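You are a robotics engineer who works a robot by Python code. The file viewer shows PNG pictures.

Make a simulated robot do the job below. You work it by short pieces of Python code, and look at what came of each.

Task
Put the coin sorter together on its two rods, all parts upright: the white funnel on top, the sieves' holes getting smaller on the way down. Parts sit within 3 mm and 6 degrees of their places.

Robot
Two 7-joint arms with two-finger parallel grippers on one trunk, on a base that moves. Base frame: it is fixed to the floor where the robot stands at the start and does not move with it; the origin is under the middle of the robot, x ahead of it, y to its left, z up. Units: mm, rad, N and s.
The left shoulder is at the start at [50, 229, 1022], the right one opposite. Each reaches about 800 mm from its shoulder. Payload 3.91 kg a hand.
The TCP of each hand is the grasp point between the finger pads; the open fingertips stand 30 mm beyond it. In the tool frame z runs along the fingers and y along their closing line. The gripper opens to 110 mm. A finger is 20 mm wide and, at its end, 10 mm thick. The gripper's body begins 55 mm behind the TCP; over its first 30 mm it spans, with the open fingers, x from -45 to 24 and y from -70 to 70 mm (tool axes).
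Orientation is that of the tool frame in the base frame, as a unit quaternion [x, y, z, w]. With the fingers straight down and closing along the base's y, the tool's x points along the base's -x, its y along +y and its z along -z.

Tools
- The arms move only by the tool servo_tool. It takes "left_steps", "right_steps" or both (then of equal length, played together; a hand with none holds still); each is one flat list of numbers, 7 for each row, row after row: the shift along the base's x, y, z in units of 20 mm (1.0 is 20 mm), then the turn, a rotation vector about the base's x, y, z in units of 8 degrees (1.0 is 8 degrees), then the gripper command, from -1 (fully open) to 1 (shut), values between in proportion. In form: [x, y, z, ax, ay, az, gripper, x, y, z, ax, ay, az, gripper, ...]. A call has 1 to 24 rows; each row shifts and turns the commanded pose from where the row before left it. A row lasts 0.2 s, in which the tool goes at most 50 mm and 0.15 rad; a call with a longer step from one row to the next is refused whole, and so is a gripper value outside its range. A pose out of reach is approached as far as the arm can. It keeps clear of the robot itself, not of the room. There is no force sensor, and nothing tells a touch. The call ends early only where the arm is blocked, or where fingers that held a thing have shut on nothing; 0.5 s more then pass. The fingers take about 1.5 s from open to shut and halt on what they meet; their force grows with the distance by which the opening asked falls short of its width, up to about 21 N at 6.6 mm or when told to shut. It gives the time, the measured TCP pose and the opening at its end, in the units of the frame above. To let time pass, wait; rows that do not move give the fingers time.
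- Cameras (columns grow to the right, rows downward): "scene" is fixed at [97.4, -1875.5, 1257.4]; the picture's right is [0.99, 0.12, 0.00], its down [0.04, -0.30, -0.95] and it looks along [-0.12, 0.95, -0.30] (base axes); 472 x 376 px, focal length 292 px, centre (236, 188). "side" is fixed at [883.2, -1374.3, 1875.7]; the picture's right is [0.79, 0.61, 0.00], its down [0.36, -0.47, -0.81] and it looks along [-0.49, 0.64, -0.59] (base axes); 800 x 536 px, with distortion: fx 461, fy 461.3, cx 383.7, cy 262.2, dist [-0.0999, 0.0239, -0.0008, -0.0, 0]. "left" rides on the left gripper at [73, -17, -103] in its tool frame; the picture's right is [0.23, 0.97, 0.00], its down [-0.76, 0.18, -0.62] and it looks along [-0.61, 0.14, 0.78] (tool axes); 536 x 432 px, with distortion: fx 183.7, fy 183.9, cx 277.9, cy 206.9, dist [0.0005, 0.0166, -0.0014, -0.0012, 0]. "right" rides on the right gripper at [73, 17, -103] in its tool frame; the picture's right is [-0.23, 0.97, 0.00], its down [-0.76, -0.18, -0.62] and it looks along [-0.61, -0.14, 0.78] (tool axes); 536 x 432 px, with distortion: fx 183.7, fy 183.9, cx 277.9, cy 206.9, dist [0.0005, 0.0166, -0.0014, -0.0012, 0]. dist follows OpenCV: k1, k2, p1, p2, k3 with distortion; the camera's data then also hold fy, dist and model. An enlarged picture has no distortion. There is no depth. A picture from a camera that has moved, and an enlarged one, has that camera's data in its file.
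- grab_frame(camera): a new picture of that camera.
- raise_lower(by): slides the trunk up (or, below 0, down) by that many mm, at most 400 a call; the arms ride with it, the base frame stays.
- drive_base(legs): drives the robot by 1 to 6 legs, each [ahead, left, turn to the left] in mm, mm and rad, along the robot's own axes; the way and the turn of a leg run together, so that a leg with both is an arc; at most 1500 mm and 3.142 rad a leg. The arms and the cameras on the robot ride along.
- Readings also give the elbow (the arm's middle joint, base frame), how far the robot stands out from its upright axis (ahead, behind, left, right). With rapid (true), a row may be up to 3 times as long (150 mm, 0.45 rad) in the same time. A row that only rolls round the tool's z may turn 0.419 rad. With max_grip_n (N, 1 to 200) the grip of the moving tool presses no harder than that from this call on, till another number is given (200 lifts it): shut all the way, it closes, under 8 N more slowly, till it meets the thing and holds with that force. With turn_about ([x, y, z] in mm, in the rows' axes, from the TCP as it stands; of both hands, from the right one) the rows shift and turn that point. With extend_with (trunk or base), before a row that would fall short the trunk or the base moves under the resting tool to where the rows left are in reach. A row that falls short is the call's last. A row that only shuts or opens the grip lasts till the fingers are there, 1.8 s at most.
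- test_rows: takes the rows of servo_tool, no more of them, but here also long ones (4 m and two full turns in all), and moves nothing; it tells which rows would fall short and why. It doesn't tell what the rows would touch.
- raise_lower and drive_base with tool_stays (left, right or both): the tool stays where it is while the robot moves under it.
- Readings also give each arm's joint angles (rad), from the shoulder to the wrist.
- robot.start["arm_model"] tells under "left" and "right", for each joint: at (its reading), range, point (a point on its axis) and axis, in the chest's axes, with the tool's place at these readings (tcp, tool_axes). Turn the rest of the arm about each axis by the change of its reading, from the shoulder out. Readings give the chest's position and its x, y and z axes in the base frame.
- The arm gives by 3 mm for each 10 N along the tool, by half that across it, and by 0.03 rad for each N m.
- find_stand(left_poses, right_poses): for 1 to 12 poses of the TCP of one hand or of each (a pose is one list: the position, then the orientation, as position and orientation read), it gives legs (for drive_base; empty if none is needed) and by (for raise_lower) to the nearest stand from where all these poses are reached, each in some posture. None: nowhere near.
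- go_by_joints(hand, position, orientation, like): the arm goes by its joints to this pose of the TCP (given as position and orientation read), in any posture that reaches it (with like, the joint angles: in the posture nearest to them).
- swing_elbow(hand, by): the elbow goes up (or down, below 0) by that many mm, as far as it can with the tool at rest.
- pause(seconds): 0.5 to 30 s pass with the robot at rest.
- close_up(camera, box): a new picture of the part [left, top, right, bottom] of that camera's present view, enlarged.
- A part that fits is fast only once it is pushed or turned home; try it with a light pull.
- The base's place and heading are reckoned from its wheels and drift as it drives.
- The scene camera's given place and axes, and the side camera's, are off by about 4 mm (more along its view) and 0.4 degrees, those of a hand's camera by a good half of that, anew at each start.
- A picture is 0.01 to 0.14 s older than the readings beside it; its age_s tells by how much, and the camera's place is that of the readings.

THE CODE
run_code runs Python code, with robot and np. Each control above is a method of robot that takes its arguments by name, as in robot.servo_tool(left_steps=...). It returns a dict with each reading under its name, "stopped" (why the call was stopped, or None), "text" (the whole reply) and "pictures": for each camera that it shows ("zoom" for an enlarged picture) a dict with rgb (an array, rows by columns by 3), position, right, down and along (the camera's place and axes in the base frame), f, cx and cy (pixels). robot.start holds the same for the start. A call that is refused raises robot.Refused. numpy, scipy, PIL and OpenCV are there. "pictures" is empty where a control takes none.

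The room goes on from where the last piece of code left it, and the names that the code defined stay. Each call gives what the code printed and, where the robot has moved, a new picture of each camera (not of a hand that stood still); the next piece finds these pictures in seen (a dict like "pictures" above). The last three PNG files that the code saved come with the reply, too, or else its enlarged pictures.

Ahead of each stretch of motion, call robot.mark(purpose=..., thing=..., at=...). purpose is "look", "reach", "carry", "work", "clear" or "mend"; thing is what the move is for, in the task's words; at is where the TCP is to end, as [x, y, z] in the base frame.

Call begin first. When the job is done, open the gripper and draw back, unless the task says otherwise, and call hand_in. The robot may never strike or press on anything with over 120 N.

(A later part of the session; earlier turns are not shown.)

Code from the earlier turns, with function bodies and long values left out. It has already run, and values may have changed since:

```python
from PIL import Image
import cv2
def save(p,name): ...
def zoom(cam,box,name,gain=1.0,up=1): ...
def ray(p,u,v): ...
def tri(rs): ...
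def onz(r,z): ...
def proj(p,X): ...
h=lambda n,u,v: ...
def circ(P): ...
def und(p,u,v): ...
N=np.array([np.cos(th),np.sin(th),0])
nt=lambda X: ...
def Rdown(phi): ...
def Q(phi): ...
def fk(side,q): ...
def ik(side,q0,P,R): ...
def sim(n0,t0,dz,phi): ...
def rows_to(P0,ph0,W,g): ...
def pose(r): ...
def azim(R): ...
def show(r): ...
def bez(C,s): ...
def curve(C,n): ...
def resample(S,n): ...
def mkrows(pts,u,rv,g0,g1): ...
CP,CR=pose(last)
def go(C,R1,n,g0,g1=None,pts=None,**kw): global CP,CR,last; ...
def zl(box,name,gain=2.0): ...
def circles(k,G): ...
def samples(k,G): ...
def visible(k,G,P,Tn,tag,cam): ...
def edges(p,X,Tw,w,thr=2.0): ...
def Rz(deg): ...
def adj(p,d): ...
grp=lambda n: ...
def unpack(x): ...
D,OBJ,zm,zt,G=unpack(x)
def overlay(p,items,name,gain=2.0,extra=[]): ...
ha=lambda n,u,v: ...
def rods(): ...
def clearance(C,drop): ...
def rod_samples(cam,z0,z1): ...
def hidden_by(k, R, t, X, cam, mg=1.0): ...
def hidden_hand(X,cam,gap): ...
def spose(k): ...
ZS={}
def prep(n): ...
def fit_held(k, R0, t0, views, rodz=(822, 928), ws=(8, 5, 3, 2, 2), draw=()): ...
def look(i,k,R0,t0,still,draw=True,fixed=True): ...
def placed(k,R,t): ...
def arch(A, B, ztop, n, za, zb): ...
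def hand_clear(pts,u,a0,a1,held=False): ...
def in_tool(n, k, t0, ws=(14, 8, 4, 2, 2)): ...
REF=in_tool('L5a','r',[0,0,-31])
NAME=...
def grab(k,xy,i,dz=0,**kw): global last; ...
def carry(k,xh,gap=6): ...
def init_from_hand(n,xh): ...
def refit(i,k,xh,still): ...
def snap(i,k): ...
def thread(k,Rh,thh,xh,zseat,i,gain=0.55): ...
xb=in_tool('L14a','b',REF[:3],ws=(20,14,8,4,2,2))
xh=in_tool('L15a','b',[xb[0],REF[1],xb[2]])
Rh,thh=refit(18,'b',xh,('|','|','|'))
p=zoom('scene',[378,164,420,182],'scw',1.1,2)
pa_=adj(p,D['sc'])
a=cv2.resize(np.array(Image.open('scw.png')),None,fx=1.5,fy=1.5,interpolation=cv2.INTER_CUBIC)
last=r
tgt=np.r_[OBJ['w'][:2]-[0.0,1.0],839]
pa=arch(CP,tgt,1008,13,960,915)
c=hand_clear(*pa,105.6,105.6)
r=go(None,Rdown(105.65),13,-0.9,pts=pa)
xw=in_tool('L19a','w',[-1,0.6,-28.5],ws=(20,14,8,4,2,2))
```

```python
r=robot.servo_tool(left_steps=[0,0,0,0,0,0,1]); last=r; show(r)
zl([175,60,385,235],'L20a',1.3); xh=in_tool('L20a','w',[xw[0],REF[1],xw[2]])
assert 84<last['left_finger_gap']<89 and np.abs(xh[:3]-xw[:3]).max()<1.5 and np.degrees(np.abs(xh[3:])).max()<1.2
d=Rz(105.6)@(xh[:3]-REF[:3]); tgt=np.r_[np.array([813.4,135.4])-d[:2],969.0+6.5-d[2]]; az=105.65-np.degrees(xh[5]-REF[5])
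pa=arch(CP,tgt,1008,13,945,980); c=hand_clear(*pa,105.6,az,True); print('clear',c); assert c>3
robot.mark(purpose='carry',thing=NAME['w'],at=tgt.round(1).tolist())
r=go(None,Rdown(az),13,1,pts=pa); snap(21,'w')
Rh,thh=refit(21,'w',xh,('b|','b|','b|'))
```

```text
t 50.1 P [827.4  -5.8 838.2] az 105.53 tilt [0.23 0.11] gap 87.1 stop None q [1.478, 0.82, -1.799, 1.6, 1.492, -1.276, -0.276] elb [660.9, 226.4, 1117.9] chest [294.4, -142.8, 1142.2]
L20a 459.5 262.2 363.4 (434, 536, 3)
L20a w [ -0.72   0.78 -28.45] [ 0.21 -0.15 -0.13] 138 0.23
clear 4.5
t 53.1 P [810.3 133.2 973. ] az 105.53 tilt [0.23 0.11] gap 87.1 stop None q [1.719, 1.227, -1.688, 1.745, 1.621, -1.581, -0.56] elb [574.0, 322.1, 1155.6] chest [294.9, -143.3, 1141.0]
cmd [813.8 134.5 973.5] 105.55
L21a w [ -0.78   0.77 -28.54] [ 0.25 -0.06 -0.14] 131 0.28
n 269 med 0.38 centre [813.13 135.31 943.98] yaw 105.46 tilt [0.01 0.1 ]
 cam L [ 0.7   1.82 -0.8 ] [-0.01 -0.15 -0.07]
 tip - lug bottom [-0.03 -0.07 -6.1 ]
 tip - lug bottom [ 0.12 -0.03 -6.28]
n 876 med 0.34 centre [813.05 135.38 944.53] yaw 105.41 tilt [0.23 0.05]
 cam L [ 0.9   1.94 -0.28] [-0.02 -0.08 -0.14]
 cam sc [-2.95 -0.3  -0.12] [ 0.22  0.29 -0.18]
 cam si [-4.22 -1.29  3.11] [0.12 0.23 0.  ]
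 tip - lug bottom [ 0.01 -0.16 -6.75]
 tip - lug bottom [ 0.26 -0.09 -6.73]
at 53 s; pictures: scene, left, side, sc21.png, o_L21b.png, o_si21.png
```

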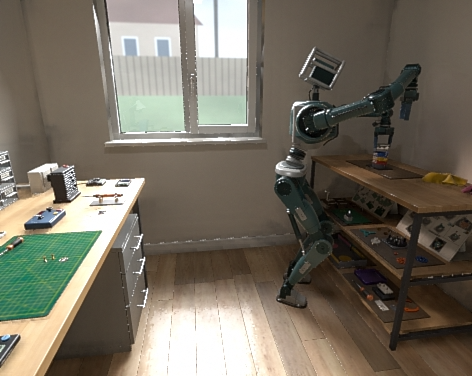

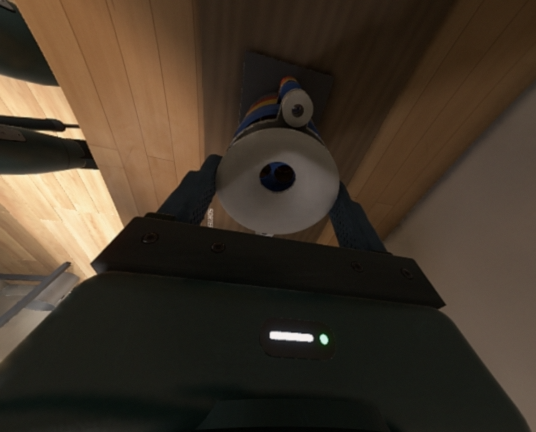

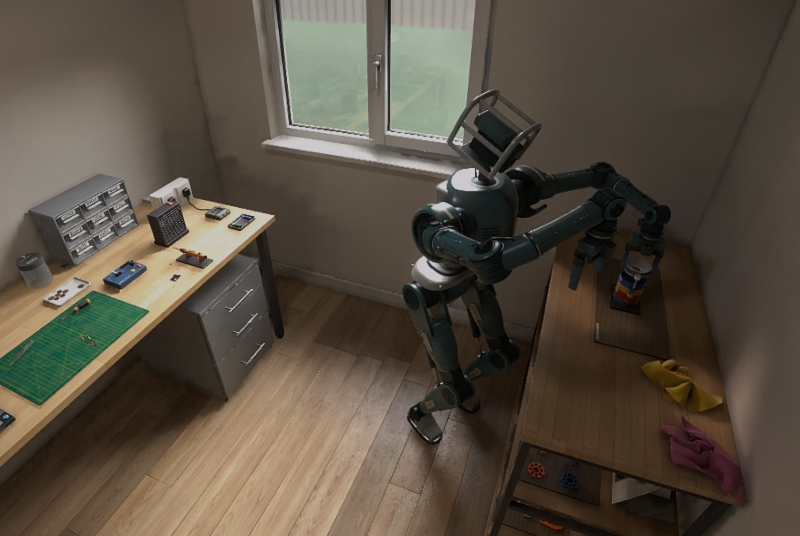

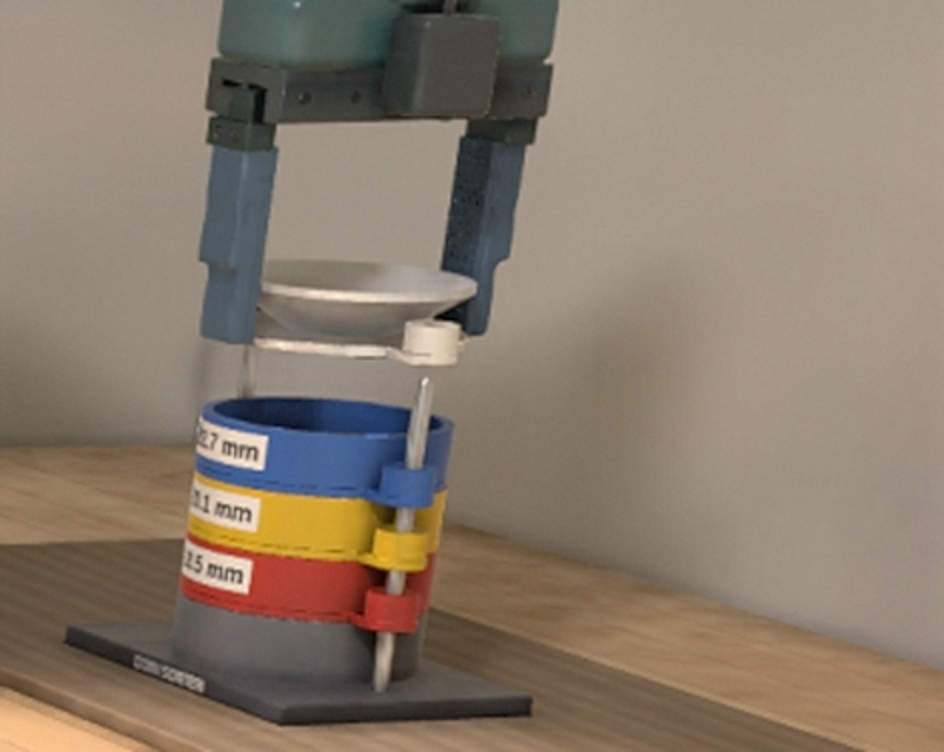

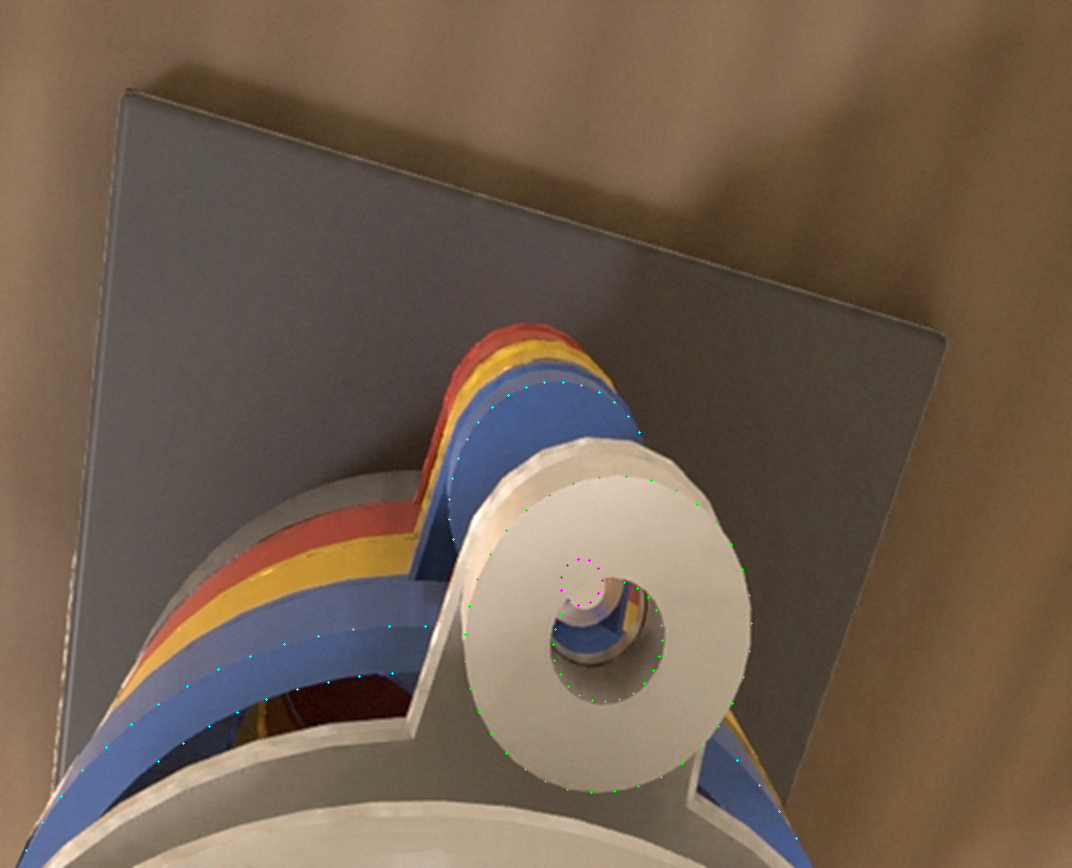

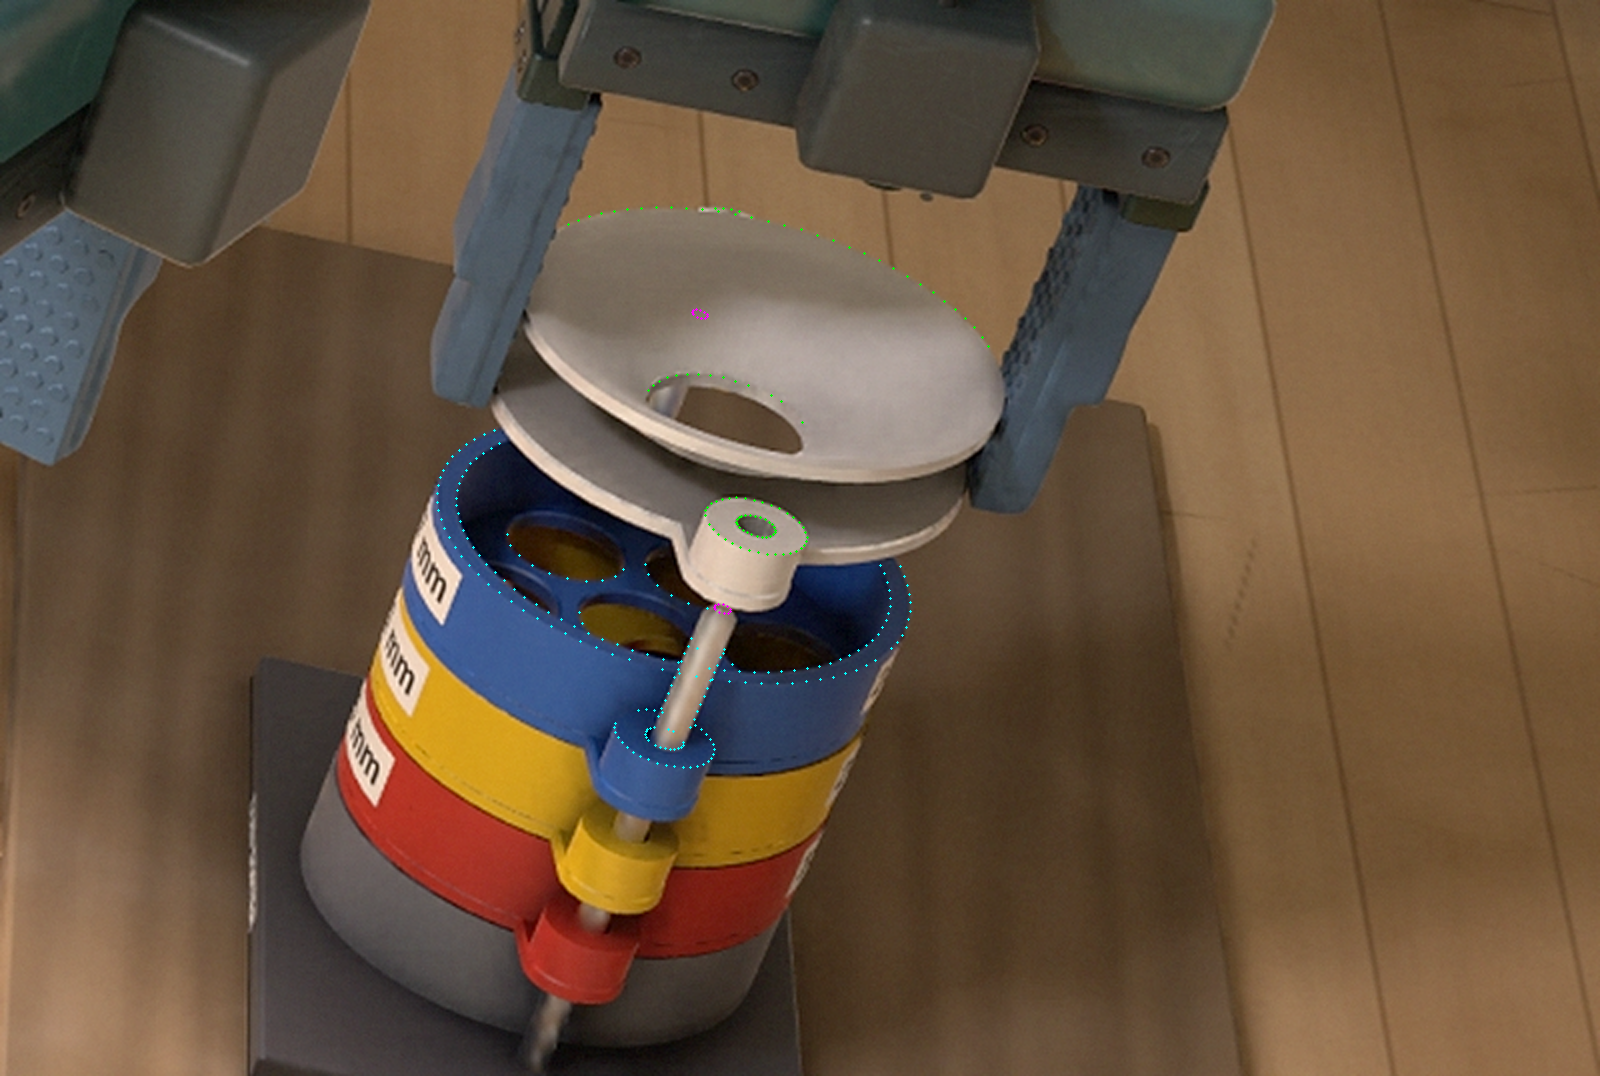

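```python
thread('w',Rh,thh,xh,ZS['b']+24,22)
RZ0=926
Rh,thh=refit(23,'w',xh,('|','|','|'))
```

```text
t 54.2 P [812.  133.3 960. ] az 105.44 tilt [ 0.25 -0.05] gap 87.1 stop None q [1.691, 1.23, -1.695, 1.747, 1.607, -1.548, -0.564] elb [573.4, 320.7, 1154.8] chest [294.9, -143.5, 1141.0]
cmd [813.8 134.5 958.7] 105.63
L22a w [ -0.86   0.77 -28.57] [ 0.27  0.12 -0.16] 132 0.23
t 55.2 P [813.  134.7 943.6] az 105.44 tilt [0.32 0.04] gap 87.1 stop None q [1.658, 1.23, -1.703, 1.747, 1.588, -1.51, -0.564] elb [575.9, 322.4, 1153.2] chest [294.9, -143.6, 1141.0]
cmd [813.8 134.5 943. ] 105.63
L23a w [ -0.87   0.78 -28.58] [ 0.27  0.28 -0.16] 133 0.22
n 179 med 0.27 centre [811.58 134.34 915.08] yaw 105.45 tilt [-0.14  0.57]
 cam L [-0.12  1.4  -0.09] [-0.04 -0.12 -0.05]
 tip - lug bottom [ 1.49  0.92 23.25]
 tip - lug bottom [ 1.68  0.96 22.17]
n 344 med 0.25 centre [813.02 135.74 914.27] yaw 105.49 tilt [-0.12  0.35]
 cam L [ 1.3   2.34 -0.68] [ 0.15 -0.11 -0.02]
 cam sc [-2.94 -0.28 -0.1 ] [ 0.21  0.31 -0.18]
 cam si [-4.14 -1.27  3.06] [0.1  0.2  0.02]
 tip - lug bottom [ 0.09 -0.48 23.86]
 tip - lug bottom [ 0.21 -0.45 23.18]
at 55 s; pictures: scene, left, side, sc23.png, o_L23b.png, o_si23.png
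```

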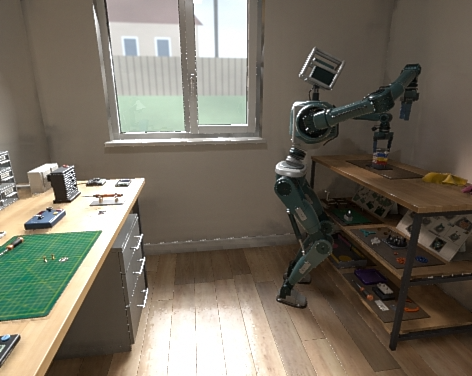

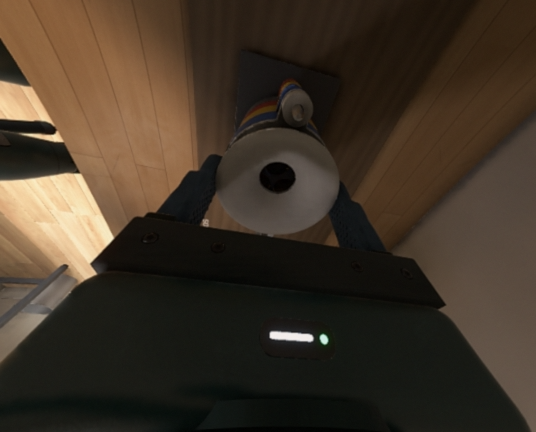

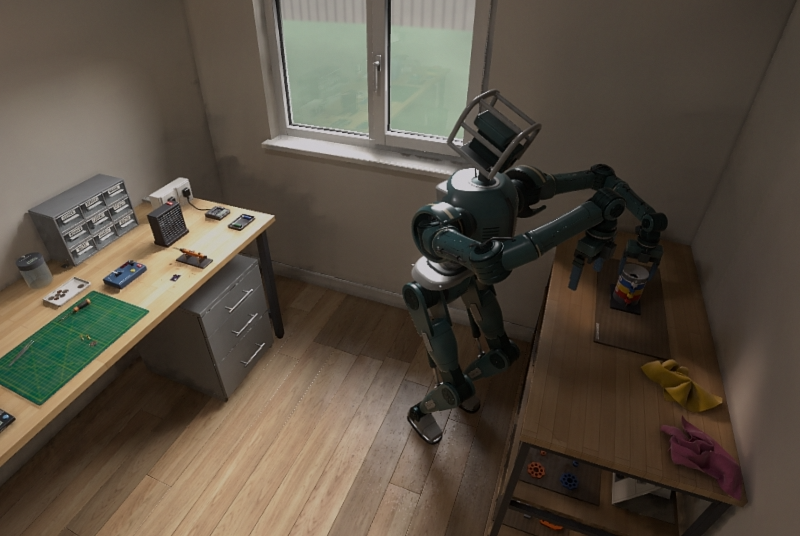

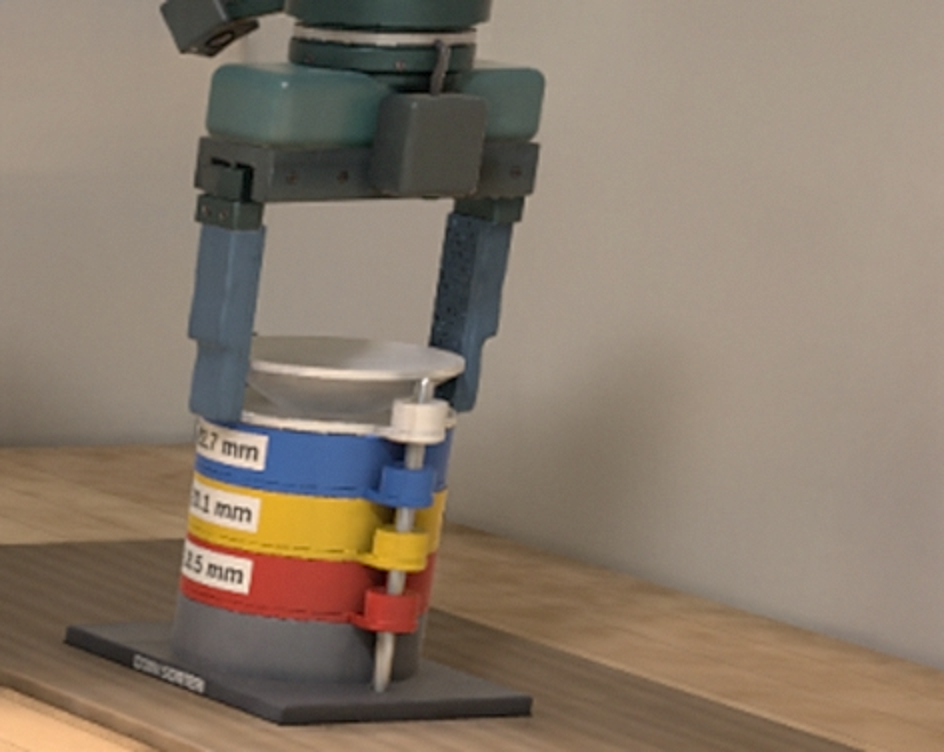

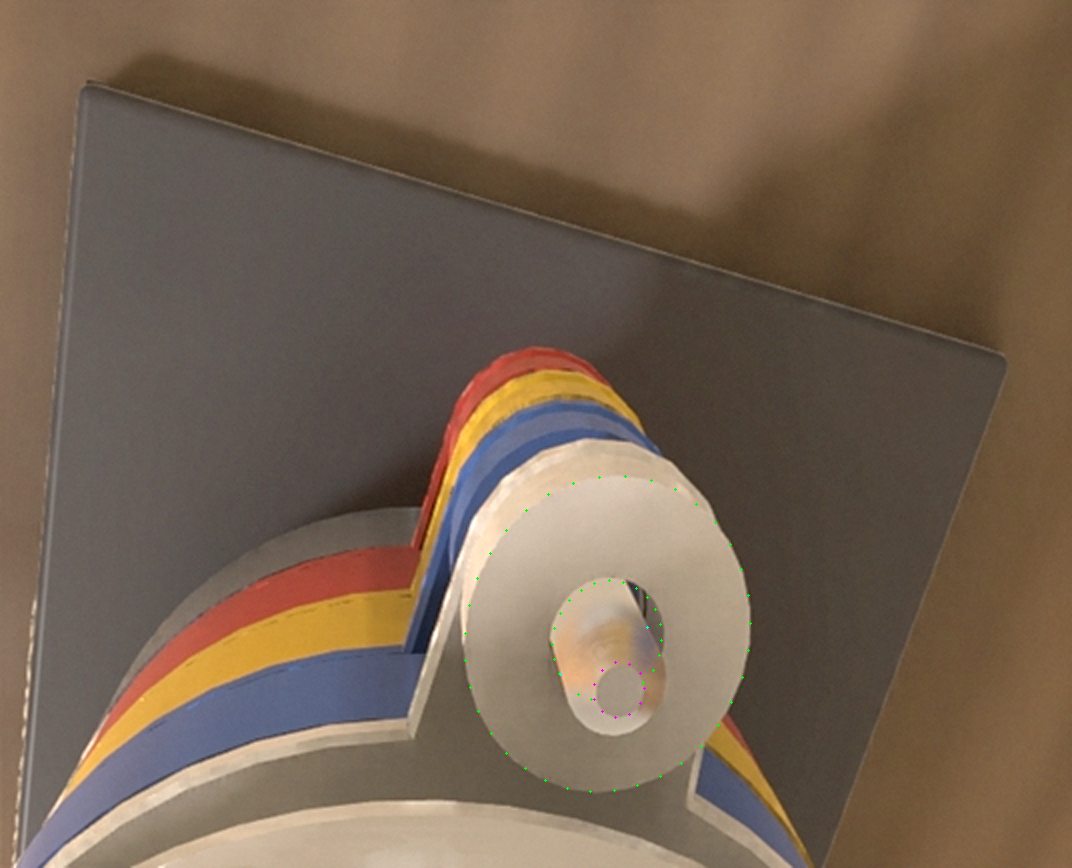

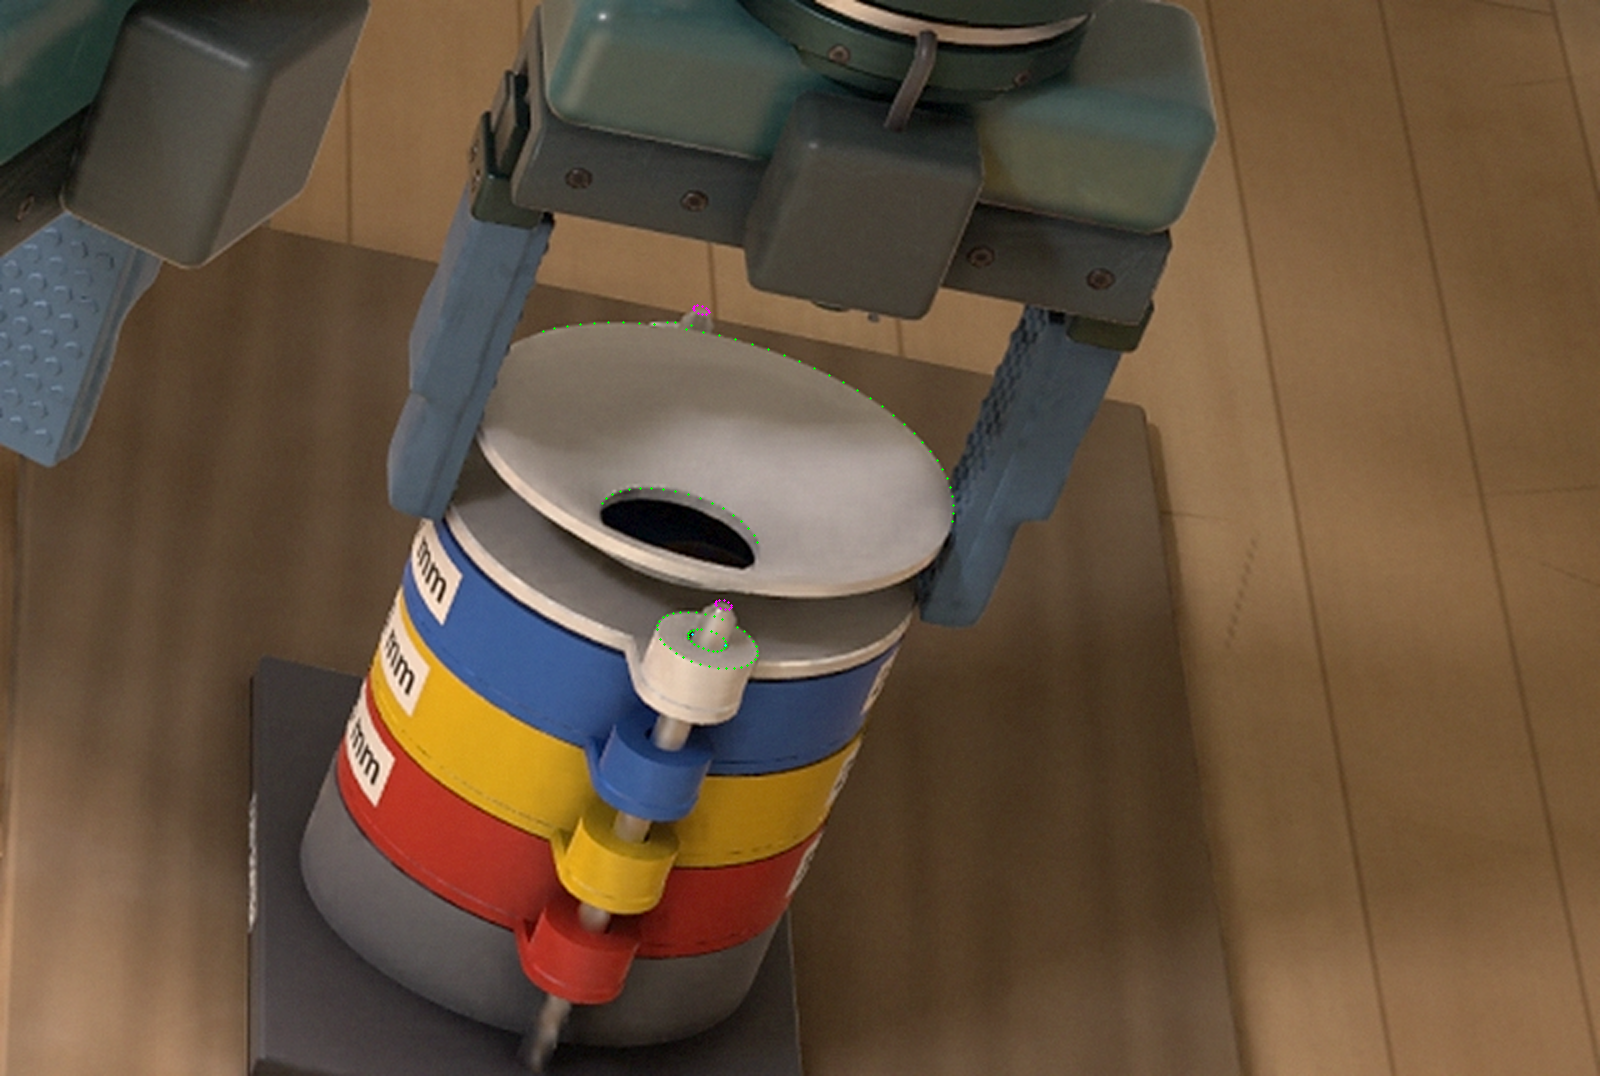

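```python
placed('w',Rh,thh)
tgt=CP+[0,0,140]-60*N
robot.mark(purpose='clear',thing=NAME['w'],at=tgt.round(1).tolist())
r=robot.servo_tool(left_steps=[0,0,0,0,0,0,-1]); last=r; show(r); assert r['left_finger_gap']>100
r=go([CP+[0,0,70],CP+[0,0,120],tgt],CR,7,-1)
zl([240,70,370,180],'Lend',2.0)
zoom('scene',[358,138,408,178],'scend',1.5,2)
zoom('side',[590,255,670,317],'siend',2.0,2)
# each part's place from the side camera, relative to the rods
for k,zn in zip('rybw',(842.4,866.4,890.4,914.4)): print(k,(np.r_[OBJ[k][:2]-OBJ['g'][:2],ZS[k]-zn]).round(1),round(OBJ[k][2]-OBJ['g'][2],1))
```

```text
t 56.0 P [811.  135.4 942.9] az 105.53 tilt [0.19 0.43] gap 110.1 stop None q [1.66, 1.23, -1.705, 1.752, 1.583, -1.515, -0.557] elb [575.9, 322.4, 1153.2] chest [294.8, -143.3, 1141.0]
t 58.0 P [ 755.5  118.  1082.4] az 105.53 tilt [0.28 0.36] gap 110.1 stop None q [1.923, 1.262, -1.552, 1.904, 1.787, -1.869, -0.403] elb [559.2, 329.9, 1182.2] chest [294.9, -143.3, 1140.6]
cmd [ 756.   118.3 1083. ] 105.63
Lend 732.4 159.7 540.6 (434, 536, 3)
scend 2740.7 -1145.8 470.0 (376, 472, 3)
siend 3844.6 -1720.3 61.2 (538, 800, 3)
r [0.4 0.3 0.1] 0.0
y [0.4 0.4 0.2] 0.1
b [-0.3  0.1  0.2] -0.2
w [-0.2  0.5 -0.1] -0.1
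at 58 s; pictures: scene, left, side, Lend.png, scend.png, siend.png
```

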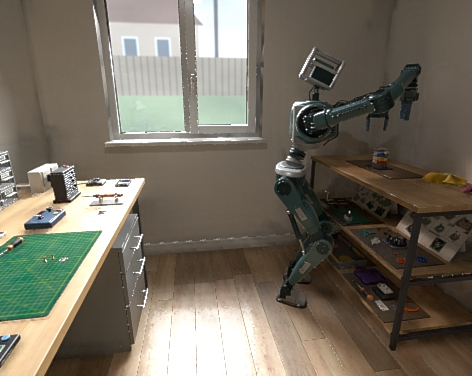

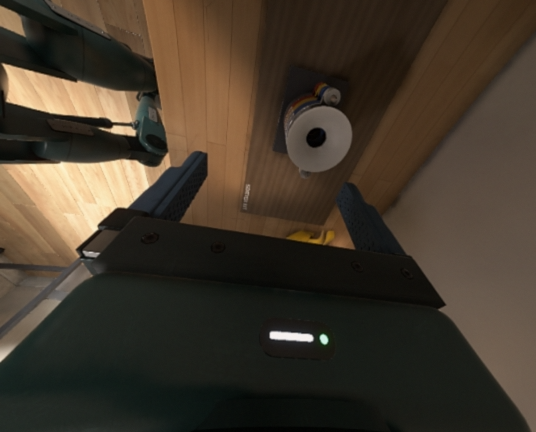

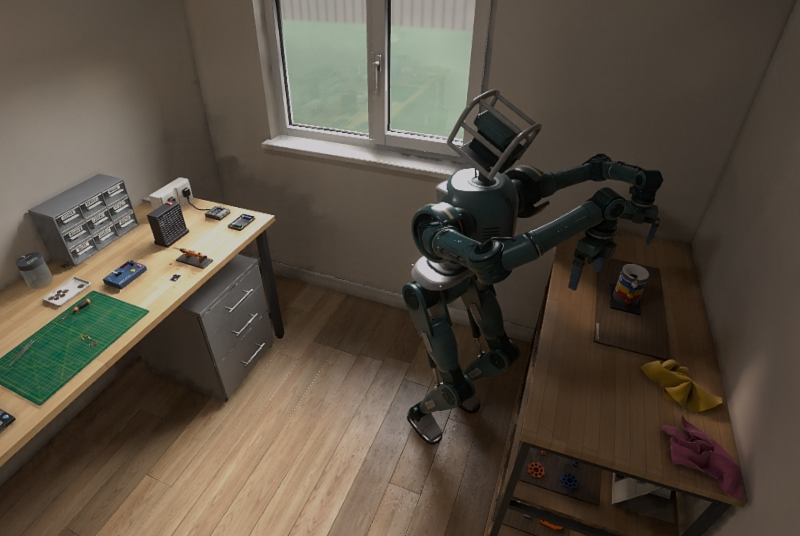

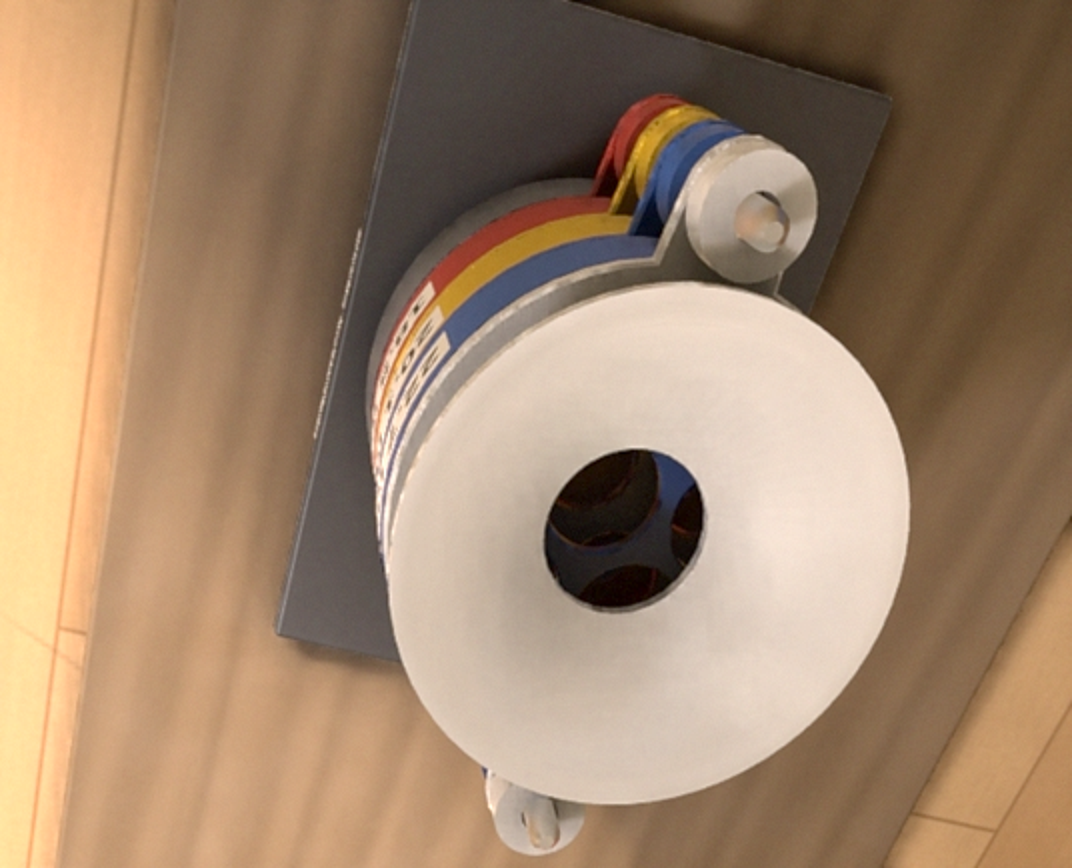

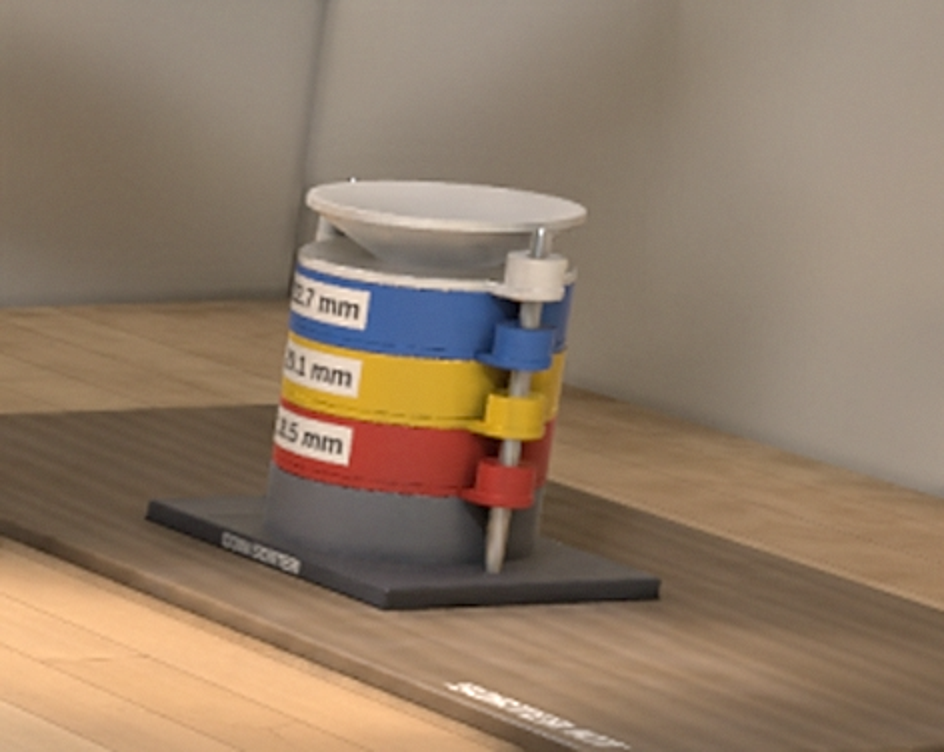

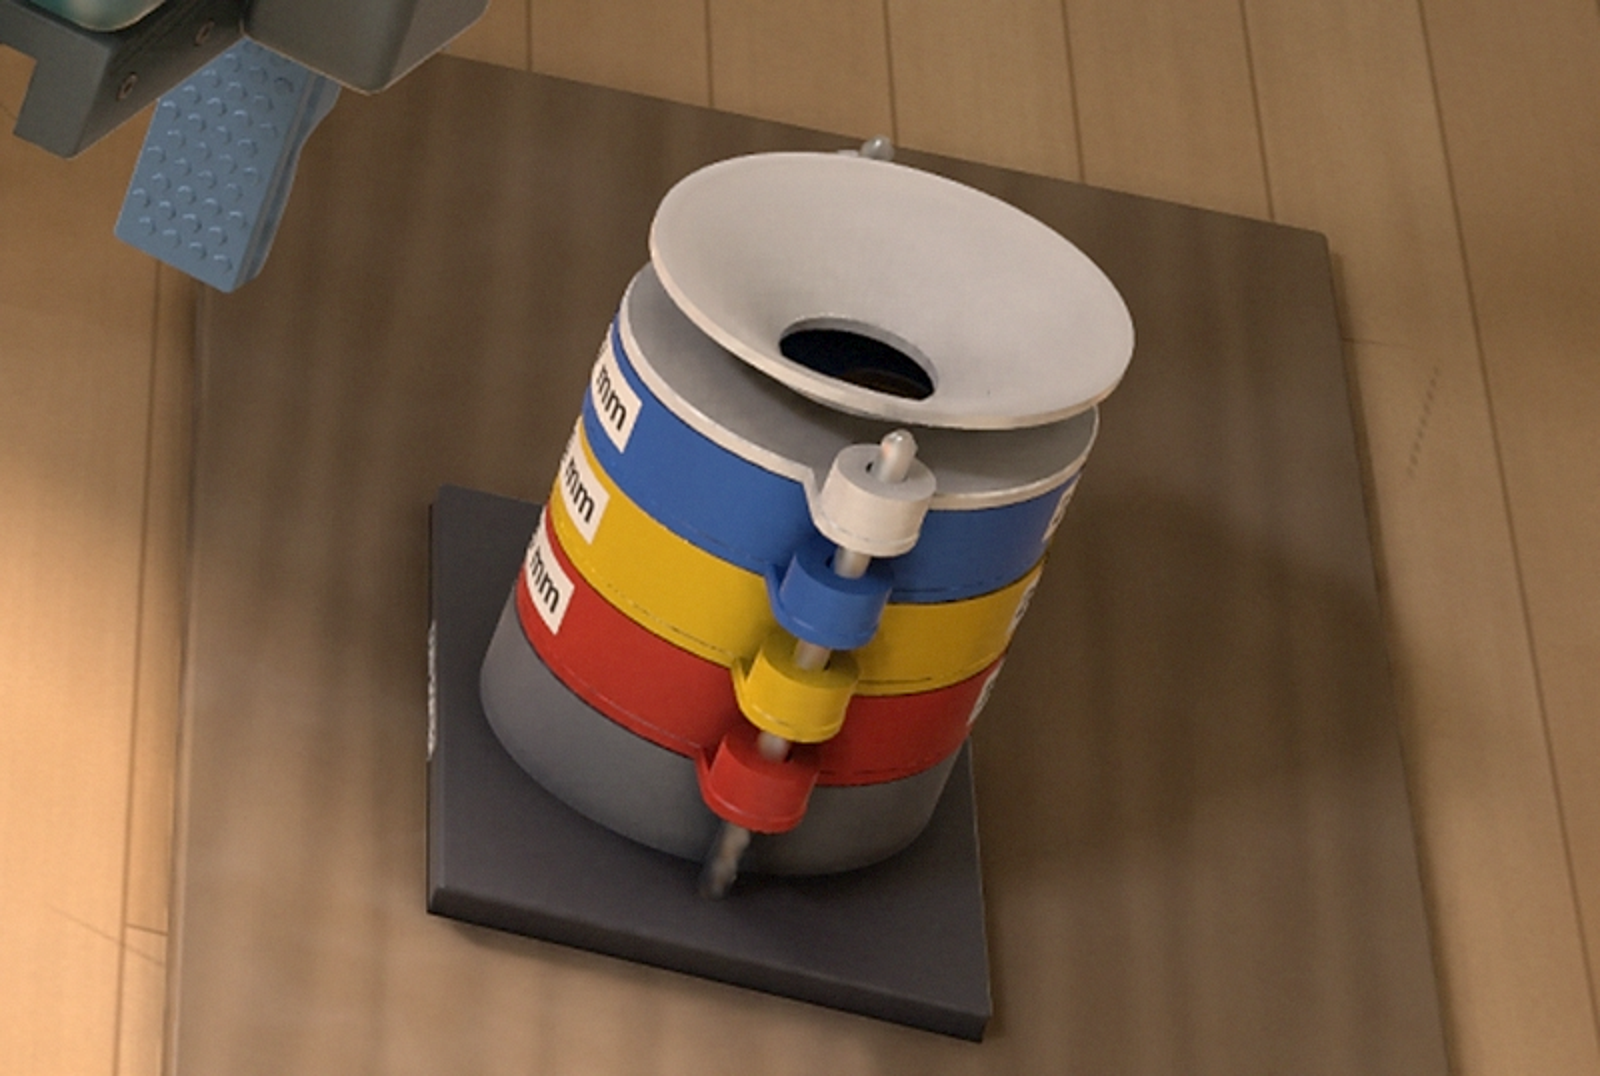

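Request:
hand_in()

```text
Handed in.
```

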